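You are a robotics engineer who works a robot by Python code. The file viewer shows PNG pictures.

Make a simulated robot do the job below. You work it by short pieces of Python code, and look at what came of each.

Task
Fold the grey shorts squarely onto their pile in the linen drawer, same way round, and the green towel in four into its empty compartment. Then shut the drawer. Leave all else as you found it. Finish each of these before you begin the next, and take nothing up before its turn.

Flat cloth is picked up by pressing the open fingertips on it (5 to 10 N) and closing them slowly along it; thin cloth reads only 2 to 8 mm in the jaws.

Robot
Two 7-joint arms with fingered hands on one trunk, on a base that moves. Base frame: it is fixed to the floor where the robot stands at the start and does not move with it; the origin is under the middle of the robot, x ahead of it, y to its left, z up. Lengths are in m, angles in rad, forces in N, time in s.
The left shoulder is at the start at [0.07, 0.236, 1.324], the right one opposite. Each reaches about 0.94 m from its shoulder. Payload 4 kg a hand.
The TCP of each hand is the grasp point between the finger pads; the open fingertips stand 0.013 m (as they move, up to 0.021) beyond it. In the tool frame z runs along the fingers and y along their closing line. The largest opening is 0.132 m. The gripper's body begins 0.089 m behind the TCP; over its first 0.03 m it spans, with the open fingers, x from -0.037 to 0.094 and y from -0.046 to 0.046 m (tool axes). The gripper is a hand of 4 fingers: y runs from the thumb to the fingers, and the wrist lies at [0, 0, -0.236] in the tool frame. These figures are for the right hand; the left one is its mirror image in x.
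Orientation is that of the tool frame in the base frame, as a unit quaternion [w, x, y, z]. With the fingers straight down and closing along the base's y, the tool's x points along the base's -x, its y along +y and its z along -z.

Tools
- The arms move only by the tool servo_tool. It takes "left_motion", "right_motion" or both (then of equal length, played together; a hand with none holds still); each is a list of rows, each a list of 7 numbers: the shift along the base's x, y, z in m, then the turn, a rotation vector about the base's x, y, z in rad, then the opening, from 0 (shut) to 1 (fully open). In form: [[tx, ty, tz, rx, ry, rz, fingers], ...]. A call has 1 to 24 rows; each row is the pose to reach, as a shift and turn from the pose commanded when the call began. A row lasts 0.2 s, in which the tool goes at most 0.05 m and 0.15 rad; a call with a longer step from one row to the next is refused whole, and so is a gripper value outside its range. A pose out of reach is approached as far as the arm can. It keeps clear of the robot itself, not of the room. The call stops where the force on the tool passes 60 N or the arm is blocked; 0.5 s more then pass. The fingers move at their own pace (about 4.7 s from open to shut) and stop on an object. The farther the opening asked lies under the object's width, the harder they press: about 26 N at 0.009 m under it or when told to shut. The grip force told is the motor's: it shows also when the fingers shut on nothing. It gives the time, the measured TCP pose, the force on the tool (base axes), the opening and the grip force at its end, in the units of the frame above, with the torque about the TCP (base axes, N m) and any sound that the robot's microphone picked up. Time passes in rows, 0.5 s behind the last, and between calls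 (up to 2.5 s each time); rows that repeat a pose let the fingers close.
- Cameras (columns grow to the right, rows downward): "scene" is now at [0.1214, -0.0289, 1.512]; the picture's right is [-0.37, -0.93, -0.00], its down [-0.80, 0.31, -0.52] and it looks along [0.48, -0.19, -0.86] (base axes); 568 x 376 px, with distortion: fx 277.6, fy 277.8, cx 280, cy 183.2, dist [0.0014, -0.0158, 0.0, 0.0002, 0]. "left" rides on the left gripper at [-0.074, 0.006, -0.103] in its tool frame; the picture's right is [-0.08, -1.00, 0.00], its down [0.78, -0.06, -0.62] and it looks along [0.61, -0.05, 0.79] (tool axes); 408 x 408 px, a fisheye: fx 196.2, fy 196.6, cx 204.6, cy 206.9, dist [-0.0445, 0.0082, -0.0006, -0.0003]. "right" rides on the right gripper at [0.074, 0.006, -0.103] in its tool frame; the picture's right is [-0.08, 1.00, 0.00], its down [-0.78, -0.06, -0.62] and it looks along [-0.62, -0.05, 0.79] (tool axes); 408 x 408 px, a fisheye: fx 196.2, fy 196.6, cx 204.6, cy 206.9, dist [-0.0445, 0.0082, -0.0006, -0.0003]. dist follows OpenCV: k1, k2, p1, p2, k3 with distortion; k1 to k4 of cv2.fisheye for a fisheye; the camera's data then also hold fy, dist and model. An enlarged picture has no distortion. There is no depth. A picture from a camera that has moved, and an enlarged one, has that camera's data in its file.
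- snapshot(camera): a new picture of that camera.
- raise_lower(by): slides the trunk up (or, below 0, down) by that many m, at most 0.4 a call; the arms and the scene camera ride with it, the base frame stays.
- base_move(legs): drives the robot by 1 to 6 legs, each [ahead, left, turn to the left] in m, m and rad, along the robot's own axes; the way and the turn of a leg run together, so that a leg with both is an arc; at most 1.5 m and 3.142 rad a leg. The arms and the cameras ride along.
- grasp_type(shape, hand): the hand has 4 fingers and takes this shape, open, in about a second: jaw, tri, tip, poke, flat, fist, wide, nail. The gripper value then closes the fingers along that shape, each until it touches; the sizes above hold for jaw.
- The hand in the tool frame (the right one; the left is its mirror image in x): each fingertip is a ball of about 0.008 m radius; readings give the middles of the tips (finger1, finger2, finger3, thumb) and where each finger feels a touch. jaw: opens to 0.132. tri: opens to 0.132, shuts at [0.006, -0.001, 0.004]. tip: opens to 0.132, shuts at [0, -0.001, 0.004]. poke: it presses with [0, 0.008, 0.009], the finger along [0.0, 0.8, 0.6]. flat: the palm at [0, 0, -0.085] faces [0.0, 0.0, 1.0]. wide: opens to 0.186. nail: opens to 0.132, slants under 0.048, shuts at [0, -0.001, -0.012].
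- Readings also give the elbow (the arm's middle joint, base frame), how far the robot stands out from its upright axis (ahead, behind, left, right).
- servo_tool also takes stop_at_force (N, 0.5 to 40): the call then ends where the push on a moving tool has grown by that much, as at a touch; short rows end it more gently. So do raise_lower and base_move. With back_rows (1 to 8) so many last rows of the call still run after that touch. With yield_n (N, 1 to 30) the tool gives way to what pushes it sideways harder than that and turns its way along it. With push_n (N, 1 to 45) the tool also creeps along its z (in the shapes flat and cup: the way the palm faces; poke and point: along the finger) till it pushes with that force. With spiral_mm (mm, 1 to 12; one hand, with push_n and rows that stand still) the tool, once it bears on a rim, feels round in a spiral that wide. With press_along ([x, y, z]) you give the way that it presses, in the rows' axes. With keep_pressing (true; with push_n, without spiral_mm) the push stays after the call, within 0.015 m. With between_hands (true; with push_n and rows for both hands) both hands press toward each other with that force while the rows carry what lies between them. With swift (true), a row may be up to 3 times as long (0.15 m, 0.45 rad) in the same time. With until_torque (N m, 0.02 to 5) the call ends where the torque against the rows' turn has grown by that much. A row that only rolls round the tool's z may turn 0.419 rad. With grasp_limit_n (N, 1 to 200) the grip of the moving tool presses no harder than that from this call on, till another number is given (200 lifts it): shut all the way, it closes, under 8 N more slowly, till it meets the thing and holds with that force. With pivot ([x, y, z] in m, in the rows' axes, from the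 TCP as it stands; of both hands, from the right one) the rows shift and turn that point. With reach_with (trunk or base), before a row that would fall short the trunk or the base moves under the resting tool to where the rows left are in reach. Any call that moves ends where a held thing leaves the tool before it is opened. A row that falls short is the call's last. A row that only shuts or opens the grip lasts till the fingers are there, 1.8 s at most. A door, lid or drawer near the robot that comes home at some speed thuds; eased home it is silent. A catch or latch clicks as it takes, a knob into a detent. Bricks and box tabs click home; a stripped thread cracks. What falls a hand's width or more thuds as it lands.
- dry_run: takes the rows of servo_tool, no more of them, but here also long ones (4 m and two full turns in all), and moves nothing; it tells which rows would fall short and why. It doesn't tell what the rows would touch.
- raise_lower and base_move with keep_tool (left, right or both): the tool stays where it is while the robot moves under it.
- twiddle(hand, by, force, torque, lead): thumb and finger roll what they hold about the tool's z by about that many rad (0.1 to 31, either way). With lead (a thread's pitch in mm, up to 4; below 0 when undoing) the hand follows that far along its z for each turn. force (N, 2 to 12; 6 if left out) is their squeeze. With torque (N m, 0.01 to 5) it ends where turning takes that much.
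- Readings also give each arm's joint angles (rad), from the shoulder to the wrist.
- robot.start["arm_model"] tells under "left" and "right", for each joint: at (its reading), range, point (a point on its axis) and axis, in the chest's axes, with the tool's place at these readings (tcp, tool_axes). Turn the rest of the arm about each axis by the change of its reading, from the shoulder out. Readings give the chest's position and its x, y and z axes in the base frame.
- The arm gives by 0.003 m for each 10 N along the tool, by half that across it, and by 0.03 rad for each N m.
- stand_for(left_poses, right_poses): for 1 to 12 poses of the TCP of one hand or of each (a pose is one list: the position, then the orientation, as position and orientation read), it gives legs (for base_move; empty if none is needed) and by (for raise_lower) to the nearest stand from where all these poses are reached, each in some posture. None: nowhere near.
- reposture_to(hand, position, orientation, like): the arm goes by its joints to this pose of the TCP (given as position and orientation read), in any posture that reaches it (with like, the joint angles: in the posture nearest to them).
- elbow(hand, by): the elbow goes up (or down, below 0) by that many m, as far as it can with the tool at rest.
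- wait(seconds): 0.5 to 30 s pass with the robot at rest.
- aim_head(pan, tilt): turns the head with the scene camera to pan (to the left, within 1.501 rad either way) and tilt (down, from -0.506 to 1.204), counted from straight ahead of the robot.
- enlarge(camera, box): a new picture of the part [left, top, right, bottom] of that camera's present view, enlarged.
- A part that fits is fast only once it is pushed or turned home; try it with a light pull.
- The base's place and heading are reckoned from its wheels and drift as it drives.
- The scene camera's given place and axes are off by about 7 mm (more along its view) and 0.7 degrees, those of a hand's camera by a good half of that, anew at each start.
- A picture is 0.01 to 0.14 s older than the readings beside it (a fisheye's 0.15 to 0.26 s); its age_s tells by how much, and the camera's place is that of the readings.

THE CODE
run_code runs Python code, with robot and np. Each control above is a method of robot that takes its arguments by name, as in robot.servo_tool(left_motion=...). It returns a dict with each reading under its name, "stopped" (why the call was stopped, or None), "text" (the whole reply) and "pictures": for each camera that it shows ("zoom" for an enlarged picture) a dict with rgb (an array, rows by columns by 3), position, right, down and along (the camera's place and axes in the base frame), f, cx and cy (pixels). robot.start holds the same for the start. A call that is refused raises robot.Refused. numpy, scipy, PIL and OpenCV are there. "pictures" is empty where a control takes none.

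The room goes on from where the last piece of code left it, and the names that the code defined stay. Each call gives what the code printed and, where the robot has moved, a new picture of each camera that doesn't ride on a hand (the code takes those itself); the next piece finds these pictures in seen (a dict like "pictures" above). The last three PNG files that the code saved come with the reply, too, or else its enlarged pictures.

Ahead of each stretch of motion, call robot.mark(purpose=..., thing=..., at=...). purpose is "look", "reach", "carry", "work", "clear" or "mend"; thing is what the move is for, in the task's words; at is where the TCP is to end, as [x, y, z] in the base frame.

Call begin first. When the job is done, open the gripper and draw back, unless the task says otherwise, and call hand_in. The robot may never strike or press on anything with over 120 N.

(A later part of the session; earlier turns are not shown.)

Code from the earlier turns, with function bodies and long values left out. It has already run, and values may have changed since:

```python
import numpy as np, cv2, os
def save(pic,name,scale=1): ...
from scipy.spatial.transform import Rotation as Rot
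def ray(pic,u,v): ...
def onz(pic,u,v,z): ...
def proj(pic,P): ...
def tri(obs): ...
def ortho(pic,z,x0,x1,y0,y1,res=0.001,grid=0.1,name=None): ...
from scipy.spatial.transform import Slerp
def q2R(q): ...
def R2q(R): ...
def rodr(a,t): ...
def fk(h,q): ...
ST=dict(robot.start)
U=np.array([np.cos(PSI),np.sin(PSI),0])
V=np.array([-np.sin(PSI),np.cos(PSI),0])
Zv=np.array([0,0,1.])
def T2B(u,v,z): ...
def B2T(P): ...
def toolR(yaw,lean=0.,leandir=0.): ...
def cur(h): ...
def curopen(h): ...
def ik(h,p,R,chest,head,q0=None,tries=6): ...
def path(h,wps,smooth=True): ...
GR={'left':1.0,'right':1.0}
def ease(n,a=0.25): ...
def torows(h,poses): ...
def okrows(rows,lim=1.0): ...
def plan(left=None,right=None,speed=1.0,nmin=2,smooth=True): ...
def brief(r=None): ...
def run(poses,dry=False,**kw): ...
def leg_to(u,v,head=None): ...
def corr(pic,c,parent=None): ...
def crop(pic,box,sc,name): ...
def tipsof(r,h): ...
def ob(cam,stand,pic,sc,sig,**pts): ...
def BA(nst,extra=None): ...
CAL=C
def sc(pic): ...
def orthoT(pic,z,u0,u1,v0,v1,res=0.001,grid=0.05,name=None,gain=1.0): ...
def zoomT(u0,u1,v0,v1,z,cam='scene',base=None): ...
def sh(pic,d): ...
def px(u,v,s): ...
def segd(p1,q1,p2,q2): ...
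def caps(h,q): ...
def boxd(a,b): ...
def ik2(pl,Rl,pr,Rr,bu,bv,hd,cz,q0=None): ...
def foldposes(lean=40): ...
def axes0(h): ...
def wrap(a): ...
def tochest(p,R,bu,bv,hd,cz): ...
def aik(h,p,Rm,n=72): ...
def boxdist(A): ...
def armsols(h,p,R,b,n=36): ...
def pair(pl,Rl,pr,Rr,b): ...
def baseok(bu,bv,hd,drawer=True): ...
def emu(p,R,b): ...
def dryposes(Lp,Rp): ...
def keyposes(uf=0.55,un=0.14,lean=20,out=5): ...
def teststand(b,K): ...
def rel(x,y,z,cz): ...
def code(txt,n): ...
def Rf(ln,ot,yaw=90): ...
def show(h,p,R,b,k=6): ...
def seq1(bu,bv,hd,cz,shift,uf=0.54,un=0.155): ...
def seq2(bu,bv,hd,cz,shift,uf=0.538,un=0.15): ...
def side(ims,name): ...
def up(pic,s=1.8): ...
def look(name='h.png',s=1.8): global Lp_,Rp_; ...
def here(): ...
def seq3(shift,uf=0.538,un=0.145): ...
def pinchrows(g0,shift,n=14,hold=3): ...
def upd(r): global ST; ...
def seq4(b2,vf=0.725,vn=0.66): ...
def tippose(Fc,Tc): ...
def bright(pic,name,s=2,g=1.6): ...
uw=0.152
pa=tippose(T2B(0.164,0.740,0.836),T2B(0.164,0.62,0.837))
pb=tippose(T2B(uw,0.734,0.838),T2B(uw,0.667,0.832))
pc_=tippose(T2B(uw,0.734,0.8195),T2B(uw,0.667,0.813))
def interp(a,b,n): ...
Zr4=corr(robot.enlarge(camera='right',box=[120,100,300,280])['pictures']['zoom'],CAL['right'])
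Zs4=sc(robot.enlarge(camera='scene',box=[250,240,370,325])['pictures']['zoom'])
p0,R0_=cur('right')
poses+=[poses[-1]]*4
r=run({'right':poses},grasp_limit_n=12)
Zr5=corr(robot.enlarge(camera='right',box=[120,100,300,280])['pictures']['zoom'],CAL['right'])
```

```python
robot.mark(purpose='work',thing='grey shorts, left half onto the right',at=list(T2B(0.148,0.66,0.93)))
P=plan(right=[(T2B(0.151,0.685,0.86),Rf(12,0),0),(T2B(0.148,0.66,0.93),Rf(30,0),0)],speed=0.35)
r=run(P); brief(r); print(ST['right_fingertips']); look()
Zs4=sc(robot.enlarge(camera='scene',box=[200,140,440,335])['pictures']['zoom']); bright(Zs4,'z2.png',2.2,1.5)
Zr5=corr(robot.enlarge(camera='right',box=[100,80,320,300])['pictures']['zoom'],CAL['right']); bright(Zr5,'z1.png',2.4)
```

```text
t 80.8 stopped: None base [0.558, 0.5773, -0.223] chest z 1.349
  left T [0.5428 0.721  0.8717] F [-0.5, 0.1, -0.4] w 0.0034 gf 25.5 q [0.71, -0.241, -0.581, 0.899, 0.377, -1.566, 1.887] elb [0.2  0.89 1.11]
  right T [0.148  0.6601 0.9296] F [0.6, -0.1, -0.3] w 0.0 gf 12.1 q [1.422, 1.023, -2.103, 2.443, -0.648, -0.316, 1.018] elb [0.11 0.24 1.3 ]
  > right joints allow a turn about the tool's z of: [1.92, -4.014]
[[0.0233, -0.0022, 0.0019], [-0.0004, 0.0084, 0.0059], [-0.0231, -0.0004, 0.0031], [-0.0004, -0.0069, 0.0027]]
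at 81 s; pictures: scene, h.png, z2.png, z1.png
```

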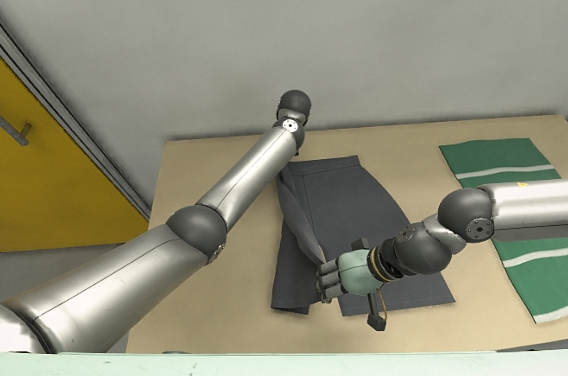

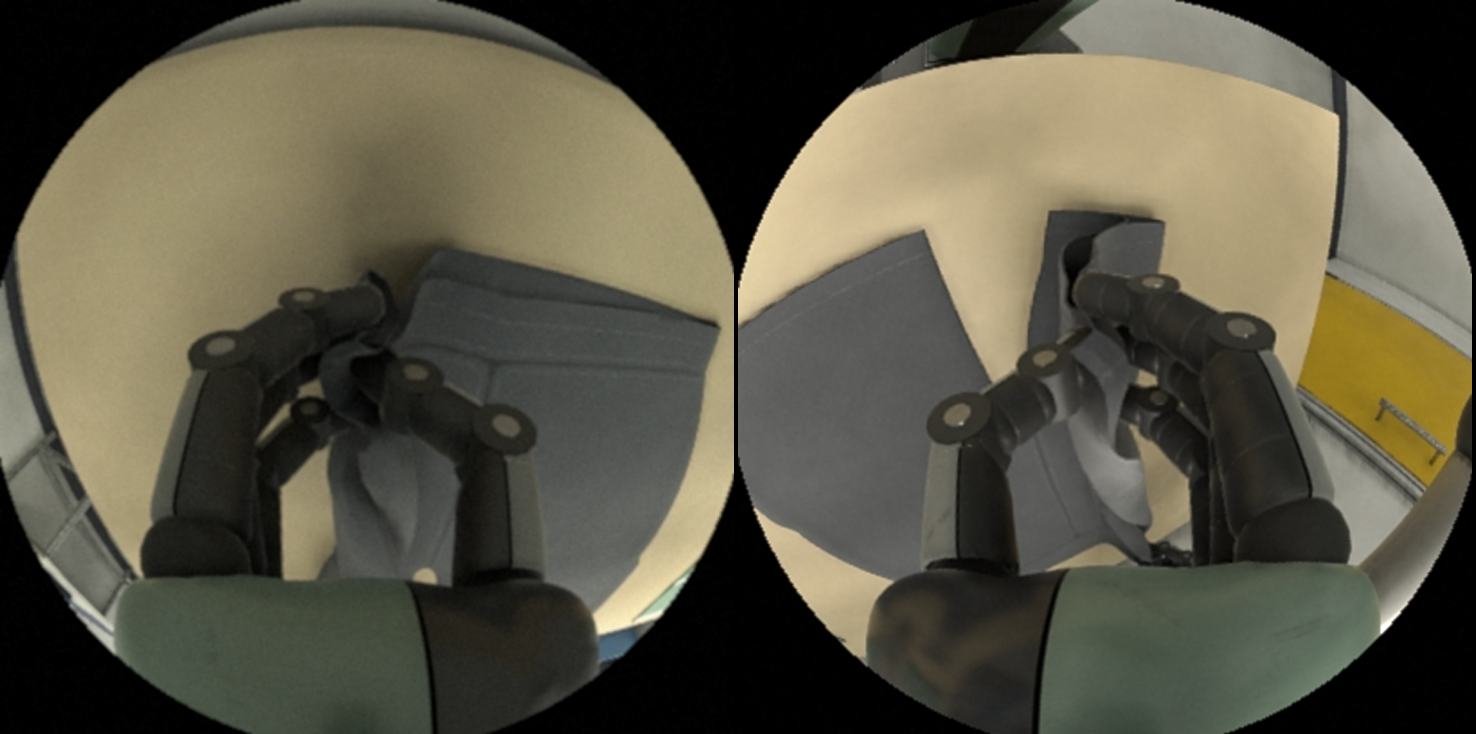

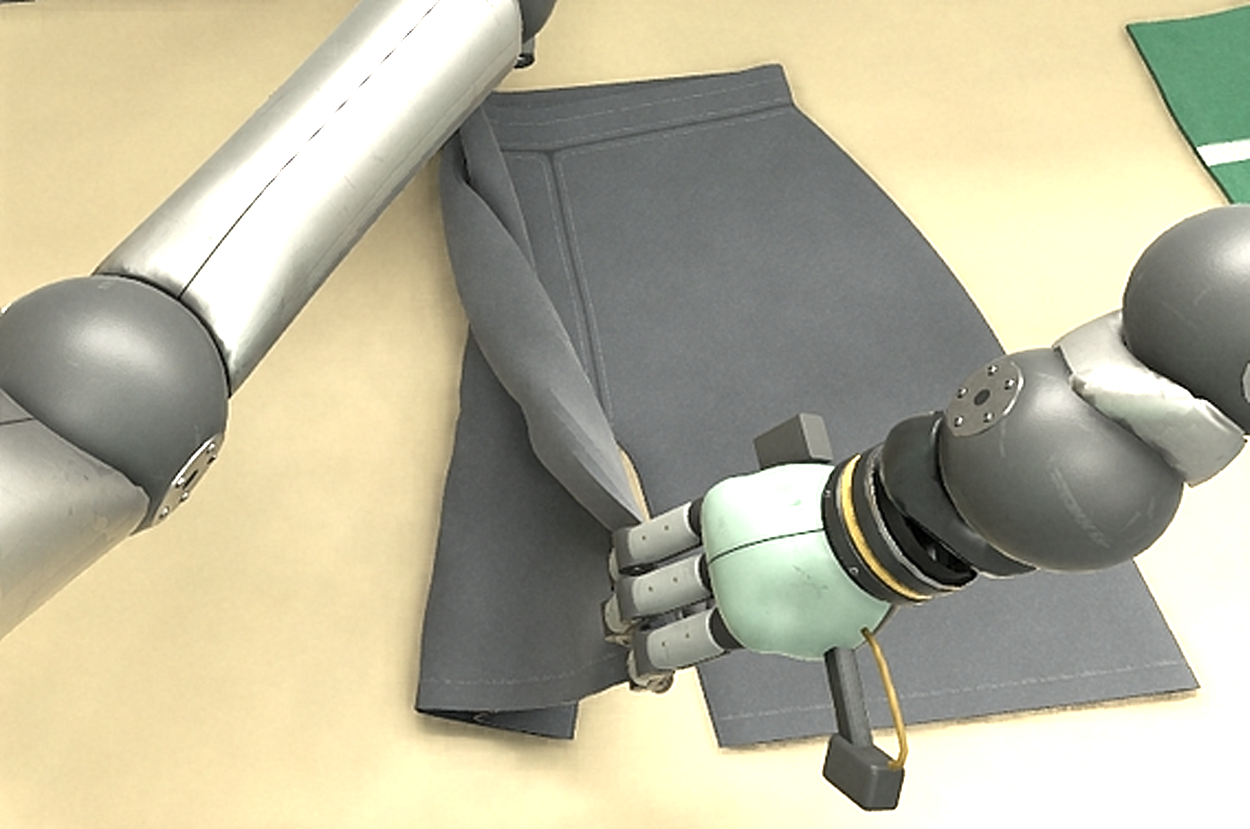

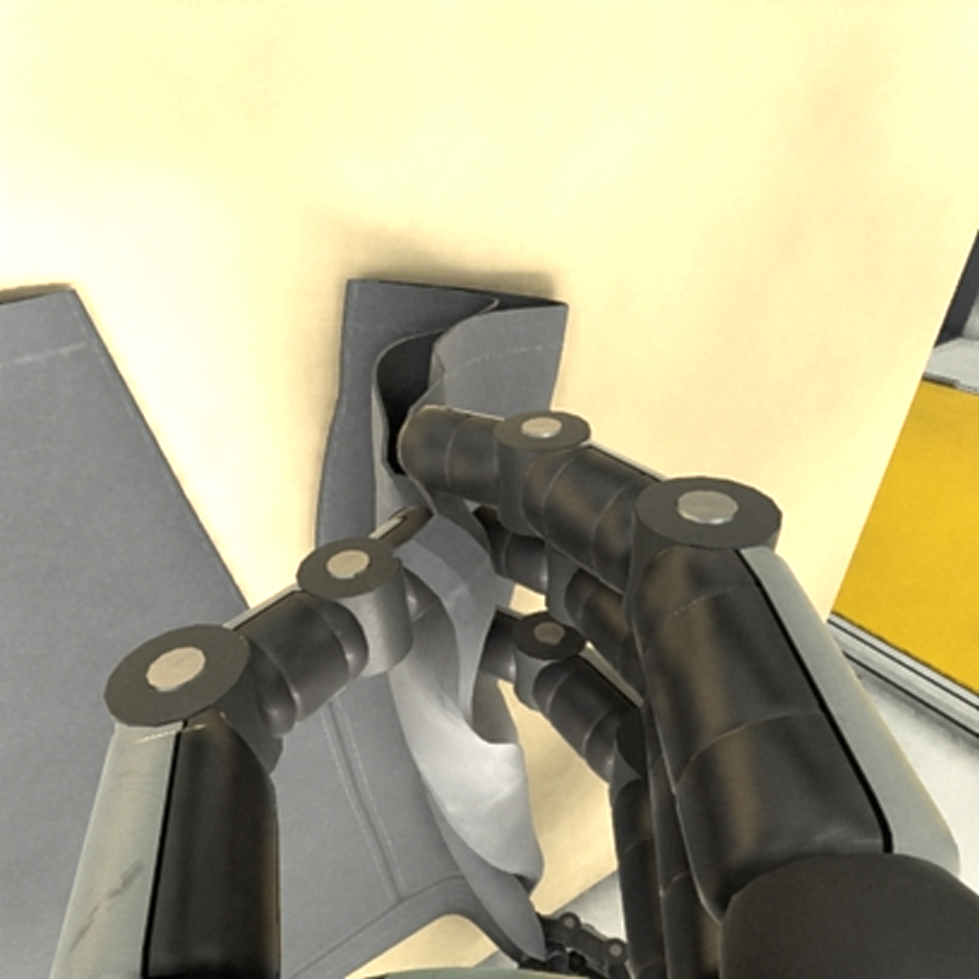

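```python
def go(P,**kw):
    r=run(P,**kw)
    if r['stopped']: print('STOPPED:',r['stopped'])
    return r
robot.mark(purpose='mend',thing='grey shorts, left corner of the waistband',at=list(T2B(0.544,0.79,0.815)))
P=plan(left=[(T2B(0.544,0.752,0.84),Rf(2,3),0),(T2B(0.544,0.762,0.8165),Rf(0,0),0)],
       right=[(T2B(0.148,0.74,0.915),Rf(27,0),0),(T2B(0.148,0.815,0.88),Rf(22,0),0)],speed=0.4)
d=run(P,dry=True)
if 'every row' in d['text']:
    r=go(P); brief(r)
    if not r['stopped']:
        p0,R0_=cur('left'); poses=[(T2B(0.544,0.762+0.03*i/12,0.8145),Rf(0,0),0.5*i/12) for i in range(1,13)]+[(T2B(0.544,0.792,0.8145),Rf(0,0),0.5)]
        poses+=[(T2B(0.545,0.80,0.826),Rf(0,0),0.5),(T2B(0.546,0.815,0.836),Rf(0,0),0.47),(T2B(0.548,0.83,0.838),Rf(0,0),0.43)]
        r=go({'left':poses}); brief(r)
look(); print([B2T(t) for t in tipsof(ST,'left')])
Zl=corr(robot.enlarge(camera='left',box=[100,90,320,310])['pictures']['zoom'],CAL['left']); bright(Zl,'z1.png',2.2,1.8)
orthoT(Zl,0.806,0.44,0.64,0.68,0.92,res=0.0003,grid=0.02,name='o.png',gain=1.8);
```

```text
11 rows; dry: every row is in reach
left fingertips at the last pose, as now bent (base frame): [[1.23, 0.468, 0.814], [1.209, 0.484, 0.811], [1.184, 0.473, 0.815], [1.206, 0.465, 0.817]]
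right fingertips at the last pose, as now bent (base frame): [[0.799, 0.577, 0.878], [0.824, 0.586, 0.878], [0.845, 0.573, 0.878], [0.821, 0.568, 0.876]]
t 83.7 stopped: None base [0.558, 0.5773, -0.223] chest z 1.3482
  left T [0.5444 0.7625 0.8172] F [0.0, 0.4, 1.3] w 0.003 gf 25.8 q [0.728, -0.251, -0.237, 0.719, 0.243, -1.475, 1.758] elb [0.21 0.89 1.12]
  right T [0.1478 0.8159 0.8805] F [0.0, -0.3, 0.1] w 0.0 gf 12.0 q [1.319, 0.279, -2.023, 2.182, -0.826, -0.543, 1.578] elb [0.26 0.44 1.25]
  > left joints allow a turn about the tool's z of: [5.76, -0.524]
  > right joints allow a turn about the tool's z of: [1.571, -4.887]
t 87.4 stopped: None base [0.558, 0.5773, -0.223] chest z 1.3481
  left T [0.548  0.831  0.8377] F [-0.2, -0.1, -0.2] w 0.0578 gf 0.1 q [0.642, -0.147, -0.206, 0.958, 0.244, -1.609, 1.663] elb [0.2  0.93 1.09]
  right T [0.1481 0.8167 0.8805] F [0.1, -0.3, -0.1] w 0.0 gf 11.5 q [1.323, 0.269, -2.021, 2.18, -0.838, -0.538, 1.593] elb [0.26 0.45 1.25]
  > left joints allow a turn about the tool's z of: [6.283, -2.094]
[array([0.5714, 0.867 , 0.8327]), array([0.5482, 0.867 , 0.8326]), array([0.5248, 0.8663, 0.8332]), array([0.5479, 0.7915, 0.8353])]
at 87 s; pictures: scene, h.png, z1.png, o.png
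```

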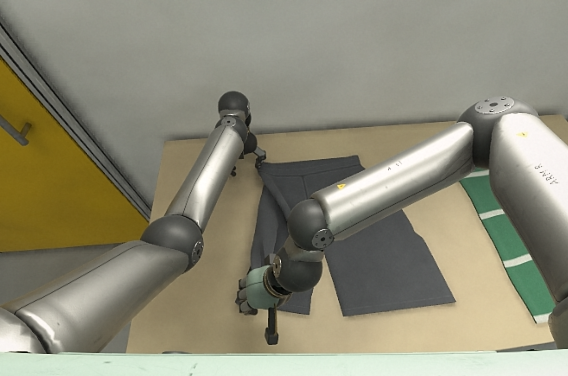

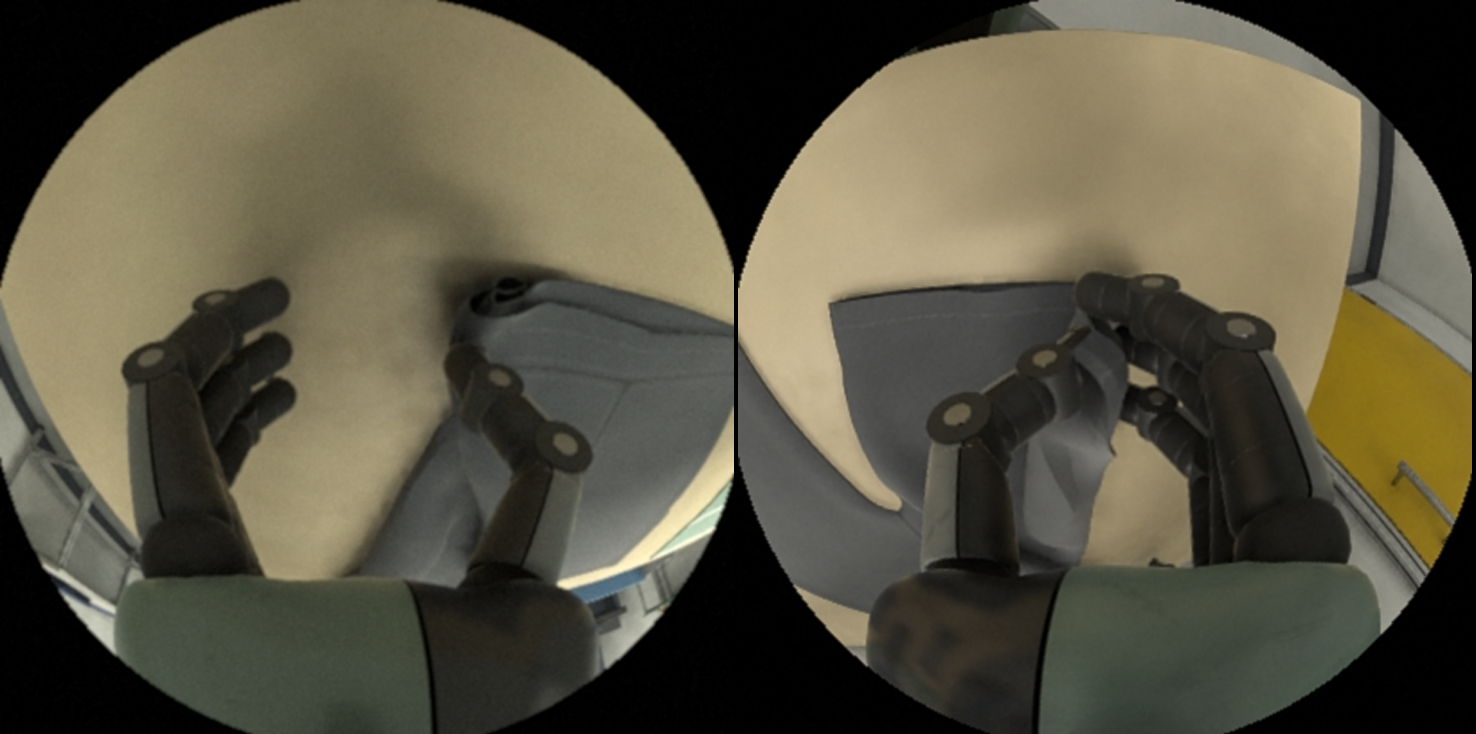

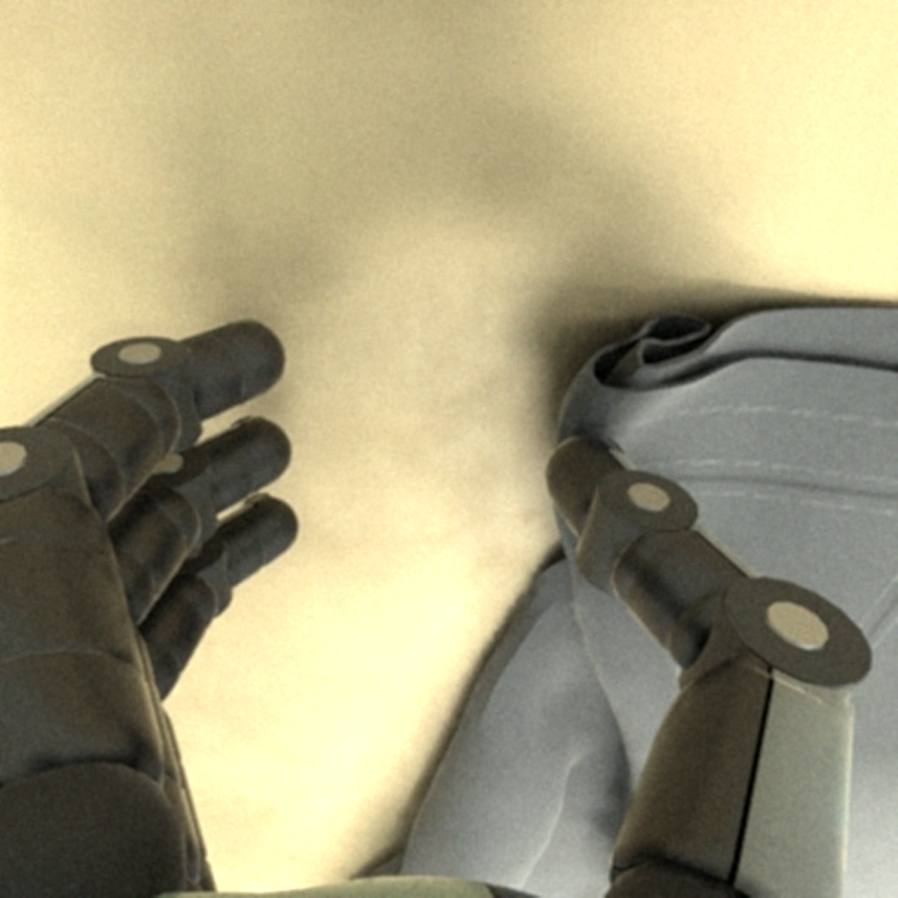

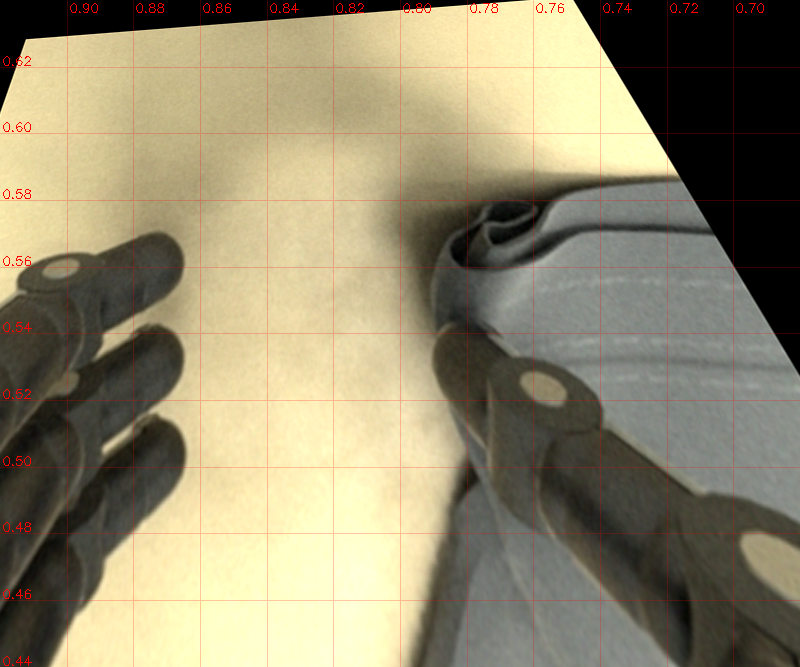

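```python
def tipposeH(h,Fc,Tc): return tippose(Fc,Tc)
uw=0.548
p0,R0_=cur('left')
a=tippose(T2B(uw,0.845,0.842),T2B(uw,0.765,0.845))
b=tippose(T2B(uw,0.838,0.832),T2B(uw,0.740,0.826))
c=tippose(T2B(uw,0.838,0.822),T2B(uw,0.738,0.8125))
Pl={'left':interp((p0,R0_,GR['left']),a,2)+interp(a,b,3)+interp(b,c,2)+[c]}
run({'left':Pl['left']+[(c[0]-0.045*V,c[1],c[2])]},dry=True)
robot.mark(purpose='mend',thing='grey shorts, left corner of the waistband',at=list(c[0]-0.045*V))
r=go(Pl); brief(r); print([B2T(t) for t in tipsof(ST,'left')])
Zl=corr(robot.enlarge(camera='left',box=[100,90,320,310])['pictures']['zoom'],CAL['left']); bright(Zl,'z1.png',2.2,1.8)
```

```text
9 rows; dry: every row is in reach
left fingertips at the last pose, as now bent (base frame): [[1.235, 0.481, 0.821], [1.213, 0.484, 0.821], [1.19, 0.486, 0.821], [1.202, 0.409, 0.815]]
t 89.4 stopped: None base [0.558, 0.5773, -0.223] chest z 1.3481
  left T [0.5482 0.7877 0.8219] F [-0.2, -0.1, -0.1] w 0.0802 gf 0.0 q [0.761, -0.222, -0.34, 0.684, 0.284, -1.515, 1.766] elb [0.22 0.9  1.13]
  right T [0.148  0.8163 0.8805] F [0.1, -0.1, -0.1] w 0.0 gf 12.1 q [1.323, 0.269, -2.021, 2.18, -0.838, -0.539, 1.593] elb [0.26 0.45 1.25]
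  > left joints allow a turn about the tool's z of: [5.76, -1.047]
[array([0.5709, 0.8372, 0.8219]), array([0.5483, 0.8372, 0.8223]), array([0.5249, 0.8363, 0.8217]), array([0.5491, 0.7387, 0.8126])]
at 89 s; pictures: scene, z1.png
```

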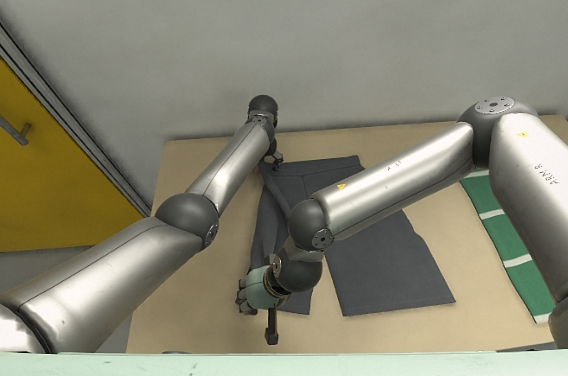

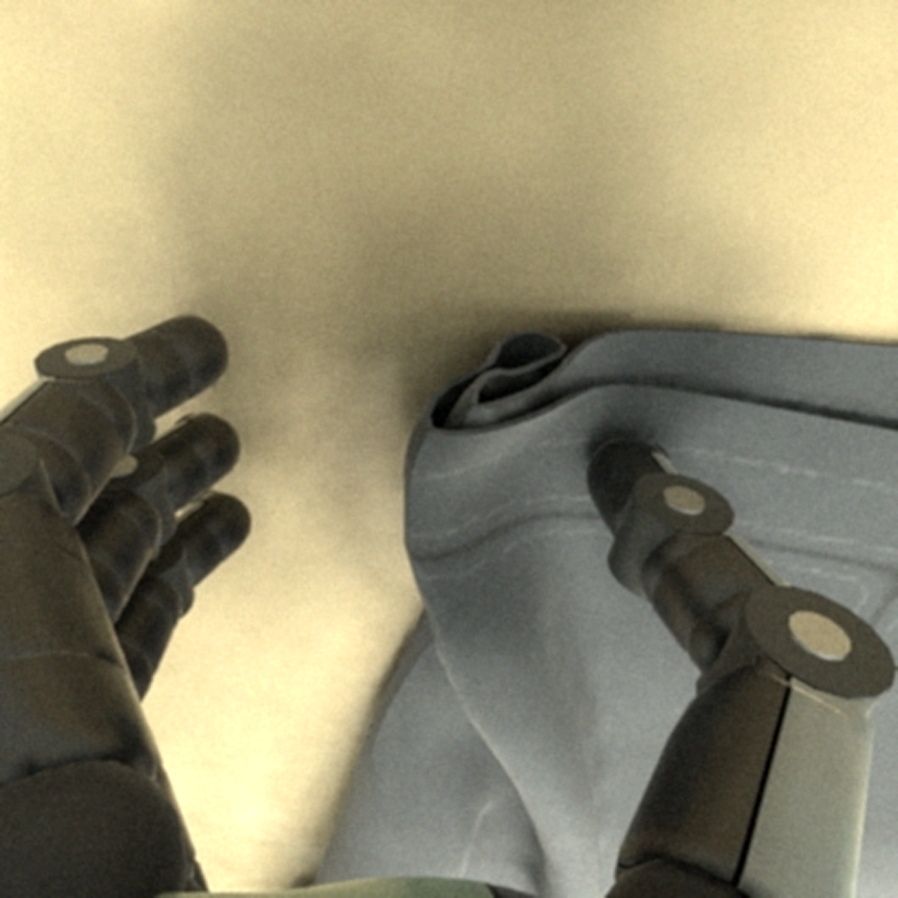

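```python
poses=[tippose(T2B(uw,0.838,0.818),T2B(uw,0.738,0.8088))]*2
for i in range(1,11): poses.append(tippose(T2B(uw,0.838-0.0008*i,0.818),T2B(uw,0.738-0.004*i,0.8088)))
run({'left':poses},dry=True)
r=go({'left':poses},push_n=3,press_along=[0,0,-1]); brief(r); print([B2T(t) for t in tipsof(ST,'left')])
look()
Zl=corr(robot.enlarge(camera='left',box=[100,90,320,310])['pictures']['zoom'],CAL['left']); bright(Zl,'z1.png',2.2,1.8)
```

```text
12 rows; dry: every row is in reach
left fingertips at the last pose, as now bent (base frame): [[1.24, 0.514, 0.816], [1.217, 0.517, 0.816], [1.194, 0.521, 0.816], [1.204, 0.42, 0.81]]
t 92.3 stopped: None base [0.558, 0.5773, -0.223] chest z 1.3482
  left T [0.5477 0.7642 0.8149] F [0.0, 0.7, 3.2] w 0.1167 gf 0.1 q [0.792, -0.265, -0.297, 0.595, 0.272, -1.445, 1.782] elb [0.22 0.89 1.14]
  right T [0.1478 0.8165 0.8806] F [0.2, -0.2, 0.0] w 0.0 gf 11.6 q [1.323, 0.269, -2.021, 2.18, -0.838, -0.538, 1.593] elb [0.26 0.45 1.25]
  > left joints allow a turn about the tool's z of: [5.585, -0.524]
[array([0.5708, 0.8299, 0.8134]), array([0.5484, 0.8295, 0.8141]), array([0.5249, 0.8307, 0.8146]), array([0.5473, 0.6926, 0.8065])]
at 92 s; pictures: scene, h.png, z1.png
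```

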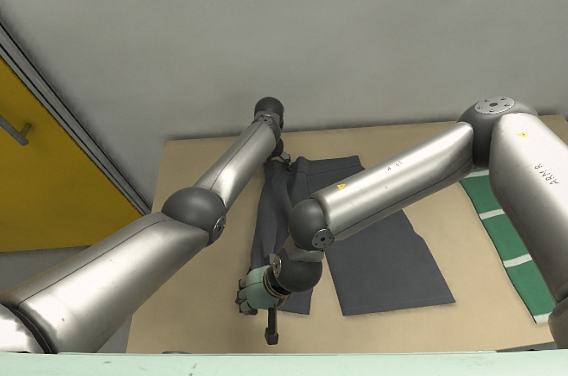

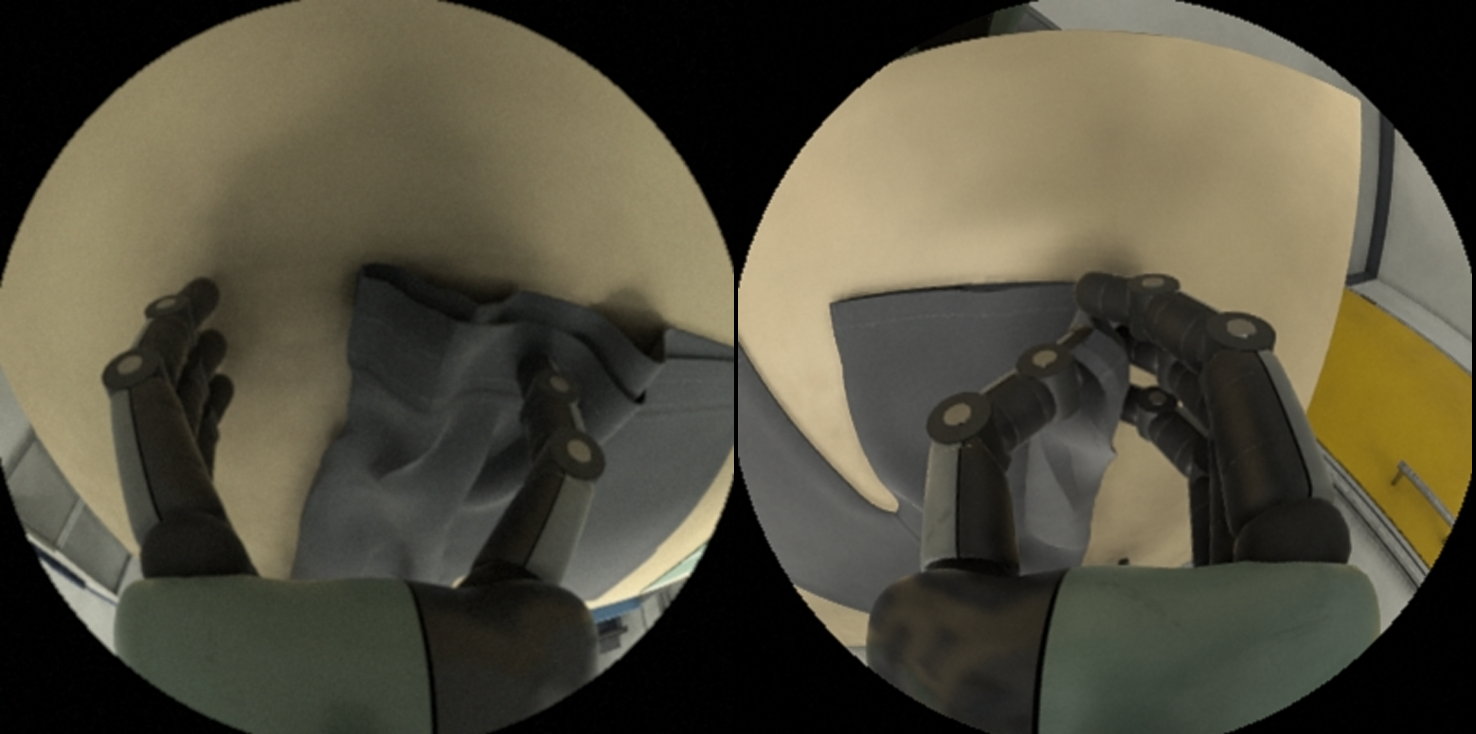

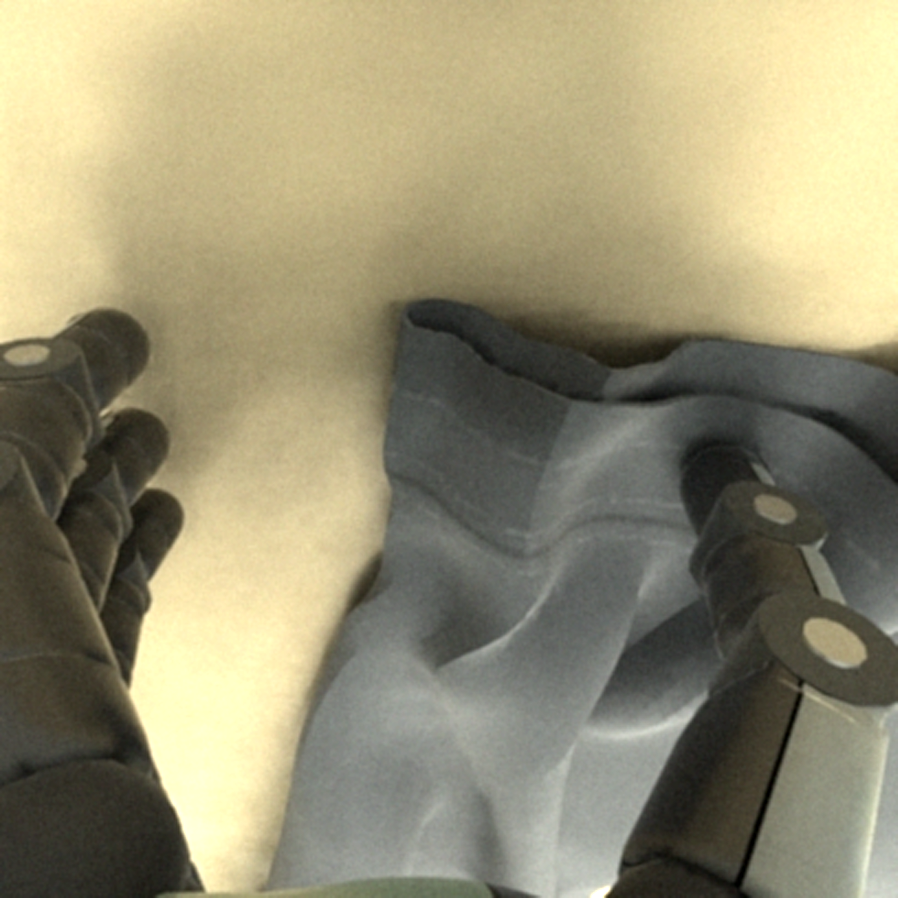

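```python
p0,R0_=cur('left'); uw=0.553
a=tippose(T2B(uw,0.826,0.838),T2B(uw,0.70,0.84))
b=tippose(T2B(uw,0.806,0.834),T2B(uw,0.737,0.838))
c=tippose(T2B(uw,0.806,0.818),T2B(uw,0.737,0.820))
a=(a[0],a[1],GR['left'])
Pl={'left':interp((p0,R0_,GR['left']),a,3)+interp(a,b,9)+[b]+interp(b,c,3)}
run(Pl,dry=True)
robot.mark(purpose='reach',thing='grey shorts, left corner of the waistband',at=list(c[0]))
r=go(Pl); brief(r); print([B2T(t) for t in tipsof(ST,'left')])
Zl=corr(robot.enlarge(camera='left',box=[100,90,320,310])['pictures']['zoom'],CAL['left']); bright(Zl,'z1.png',2.2,1.8)
orthoT(Zl,0.806,0.46,0.62,0.66,0.86,res=0.00025,grid=0.02,name='o.png',gain=1.8);
```

```text
16 rows; dry: every row is in reach
left fingertips at the last pose, as now bent (base frame): [[1.248, 0.537, 0.816], [1.226, 0.541, 0.816], [1.203, 0.545, 0.816], [1.207, 0.405, 0.821]]
t 96.0 stopped: None base [0.558, 0.5773, -0.223] chest z 1.3481
  left T [0.553  0.7727 0.822 ] F [-0.2, -0.3, -0.1] w 0.0521 gf 0.0 q [0.744, -0.244, -0.201, 0.712, 0.262, -1.473, 1.709] elb [0.22 0.9  1.12]
  right T [0.148  0.8163 0.8805] F [0.1, -0.4, 0.0] w 0.0 gf 11.9 q [1.323, 0.269, -2.021, 2.18, -0.838, -0.539, 1.593] elb [0.26 0.45 1.25]
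  > left joints allow a turn about the tool's z of: [5.76, -0.698]
[array([0.5753, 0.8059, 0.8163]), array([0.5536, 0.8069, 0.8165]), array([0.5302, 0.8064, 0.816 ]), array([0.553 , 0.7363, 0.8189])]
at 96 s; pictures: scene, z1.png, o.png
```

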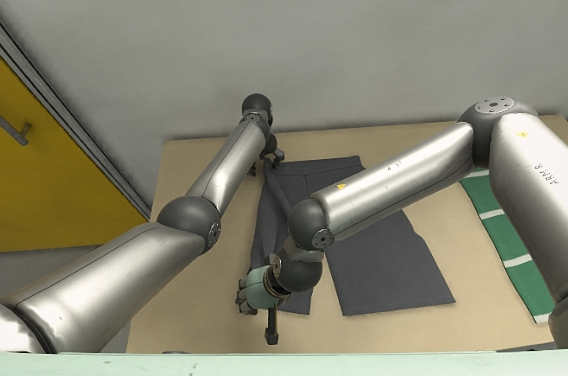

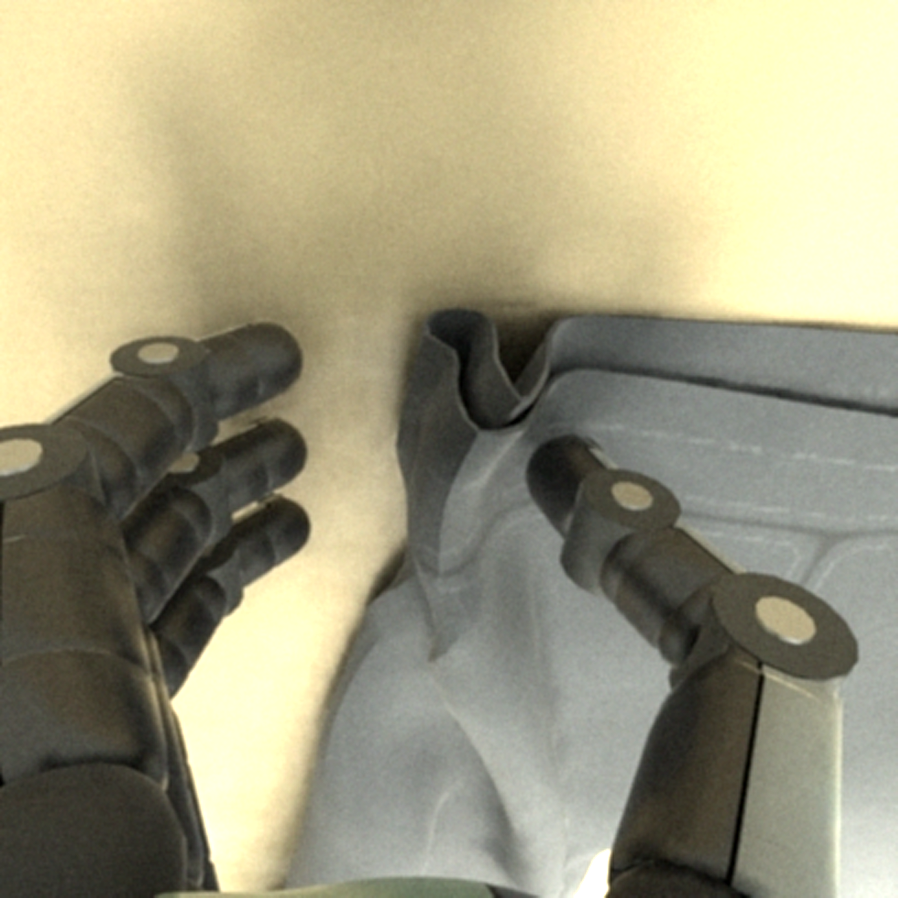

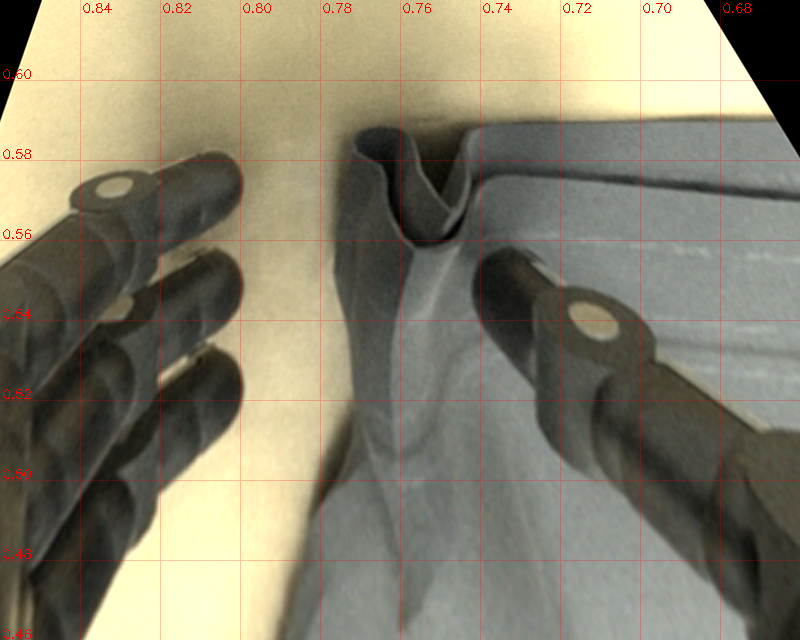

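```python
p0,R0_=cur('left'); uw=0.556
a=tippose(T2B(uw,0.785,0.824),T2B(uw,0.715,0.832))
b=tippose(T2B(uw,0.771,0.819),T2B(uw,0.702,0.828))
c=tippose(T2B(uw,0.769,0.810),T2B(uw,0.70,0.819))
Pl={'left':interp((p0,R0_,GR['left']),a,2)+interp(a,b,2)+interp(b,c,3)}
d=run(Pl,dry=True)
robot.mark(purpose='mend',thing='grey shorts, left corner of the waistband',at=list(c[0]+0.058*V))
r=go(Pl); brief(r); print([B2T(t) for t in tipsof(ST,'left')])
Zl=corr(robot.enlarge(camera='left',box=[100,90,320,310])['pictures']['zoom'],CAL['left']); bright(Zl,'z1.png',2.2,1.8)
```

```text
7 rows; dry: every row is in reach
left fingertips at the last pose, as now bent (base frame): [[1.242, 0.469, 0.811], [1.219, 0.472, 0.811], [1.196, 0.475, 0.811], [1.209, 0.403, 0.82]]
t 97.9 stopped: None base [0.558, 0.5773, -0.223] chest z 1.3481
  left T [0.5558 0.7356 0.82  ] F [-0.1, 0.0, 1.3] w 0.0517 gf 0.0 q [0.784, -0.3, -0.086, 0.625, 0.229, -1.389, 1.703] elb [0.22 0.88 1.14]
  right T [0.1479 0.8162 0.8805] F [0.3, 0.0, 0.0] w 0.0 gf 12.2 q [1.323, 0.269, -2.021, 2.18, -0.838, -0.539, 1.593] elb [0.26 0.45 1.25]
  > left joints allow a turn about the tool's z of: [5.585, 0.0]
[array([0.5789, 0.7666, 0.8113]), array([0.5565, 0.7691, 0.8112]), array([0.5331, 0.7687, 0.8106]), array([0.5559, 0.7001, 0.8205])]
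at 98 s; pictures: scene, z1.png
```

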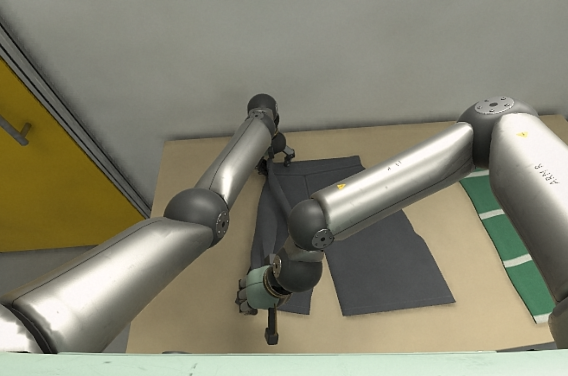

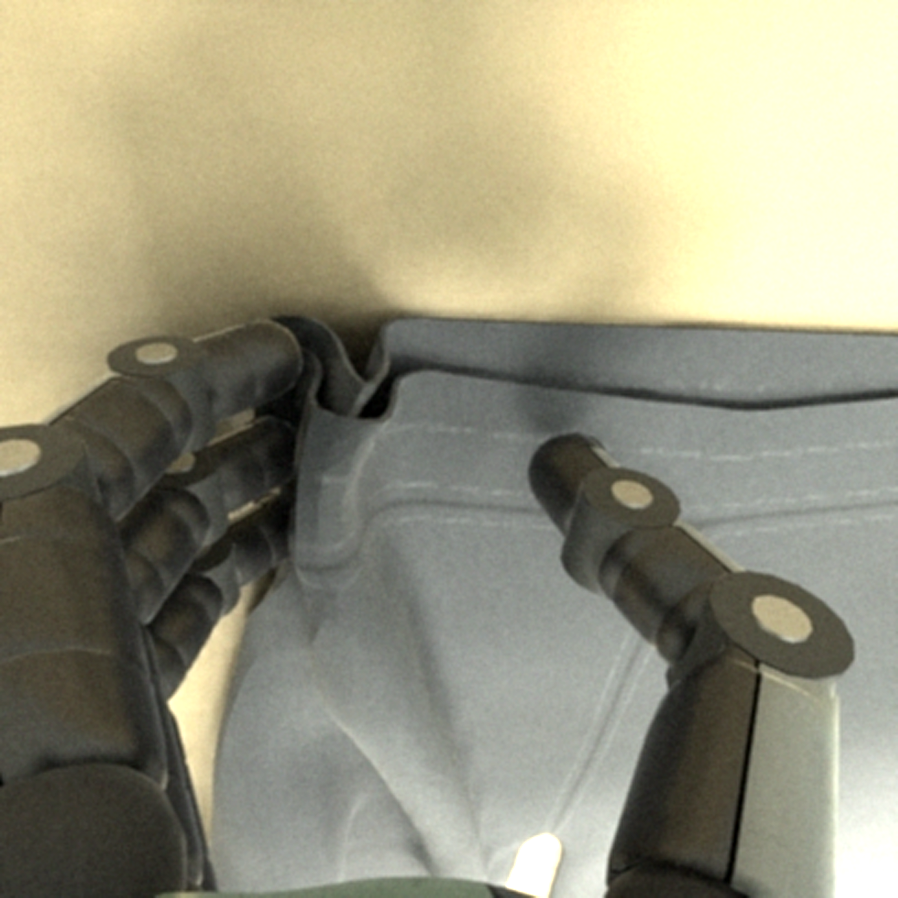

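```python
poses=[(c[0]-0.0015*Zv,c[1],c[2])]+[(c[0]-0.0015*Zv+0.061*V*t,c[1],c[2]) for t in ease(8)]
r=go({'left':poses},push_n=3,press_along=[0,0,-1]); brief(r); print([B2T(t) for t in tipsof(ST,'left')])
Zl=corr(robot.enlarge(camera='left',box=[100,90,320,310])['pictures']['zoom'],CAL['left']); bright(Zl,'z1.png',2.2,1.8)
orthoT(Zl,0.802,0.46,0.62,0.63,0.9,res=0.0003,grid=0.02,name='o.png',gain=1.8);
```

```text
t 100.2 stopped: None base [0.558, 0.5772, -0.223] chest z 1.3482
  left T [0.5558 0.7963 0.8156] F [-0.7, -1.6, 3.8] w 0.0517 gf 0.1 q [0.696, -0.222, -0.058, 0.789, 0.223, -1.473, 1.618] elb [0.21 0.91 1.11]
  right T [0.1477 0.8163 0.8806] F [0.1, -0.1, -0.3] w 0.0 gf 12.2 q [1.323, 0.269, -2.021, 2.178, -0.838, -0.538, 1.592] elb [0.26 0.45 1.25]
  > left joints allow a turn about the tool's z of: [5.76, -1.222]
[array([0.5784, 0.8296, 0.8067]), array([0.556 , 0.8288, 0.8066]), array([0.533 , 0.8294, 0.8065]), array([0.5559, 0.7608, 0.816 ])]
at 100 s; pictures: scene, z1.png, o.png
```

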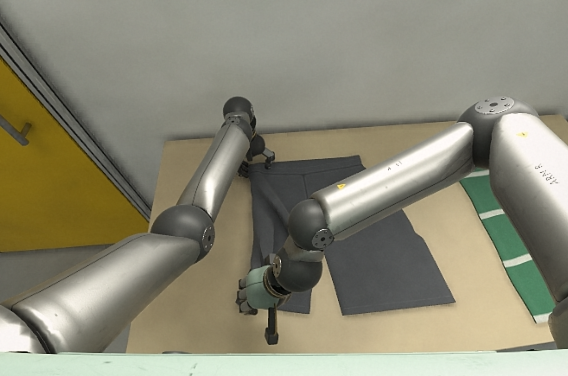

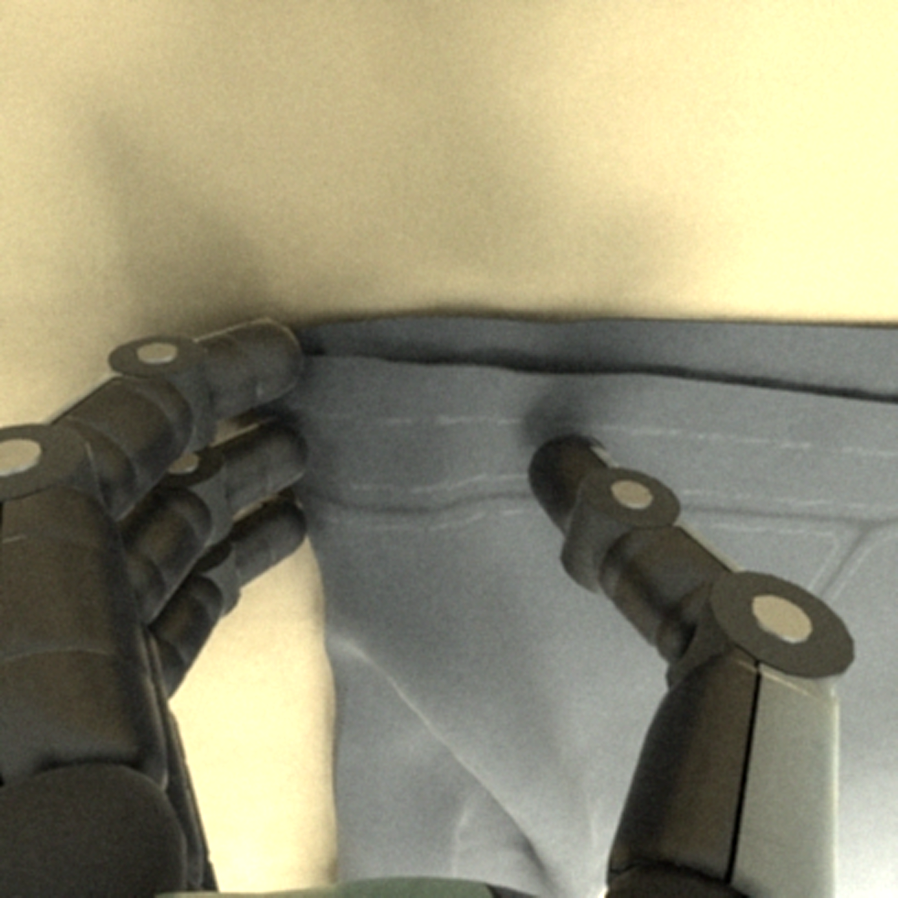

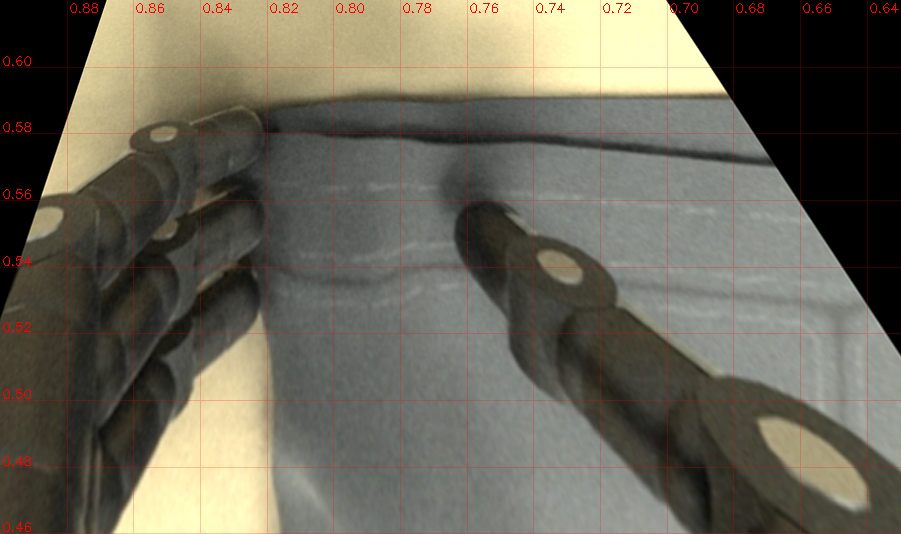

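```python
p0,R0_=cur('left'); uw=0.557
a=tippose(T2B(uw,0.834,0.819),T2B(uw,0.767,0.823))
b=tippose(T2B(uw,0.856,0.818),T2B(uw,0.796,0.820))
c=tippose(T2B(uw,0.856,0.8075),T2B(uw,0.796,0.8087))
Pl={'left':interp((p0,R0_,GR['left']),a,2)+interp(a,b,3)+interp(b,c,2)}
robot.mark(purpose='reach',thing='grey shorts, left corner of the waistband',at=list(c[0]))
r=go(Pl); r=go({'left':[(c[0]-0.001*Zv,c[1],c[2])]*4},push_n=5,press_along=[0,0,-1]); brief(r)
print([B2T(t) for t in tipsof(ST,'left')],'torque u',np.array(ST['left_ft_torque'])@U)
Zl=corr(robot.enlarge(camera='left',box=[100,90,320,310])['pictures']['zoom'],CAL['left']); bright(Zl,'z1.png',2.2,1.8)
```

```text
t 103.0 stopped: None base [0.558, 0.5773, -0.223] chest z 1.3482
  left T [0.5568 0.8274 0.8106] F [0.3, 0.3, 3.0] w 0.0426 gf 0.2 q [0.696, -0.175, -0.157, 0.785, 0.262, -1.489, 1.627] elb [0.21 0.92 1.11]
  right T [0.1478 0.8166 0.8806] F [0.0, 0.0, 0.2] w 0.0 gf 11.8 q [1.323, 0.269, -2.021, 2.178, -0.838, -0.538, 1.592] elb [0.26 0.45 1.25]
  > left joints allow a turn about the tool's z of: [5.934, -2.094]
[array([0.5797, 0.8565, 0.805 ]), array([0.5567, 0.8566, 0.8053]), array([0.5334, 0.8563, 0.8054]), array([0.5567, 0.7969, 0.8077])] torque u -0.05802435311489357
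at 103 s; pictures: scene, z1.png
```

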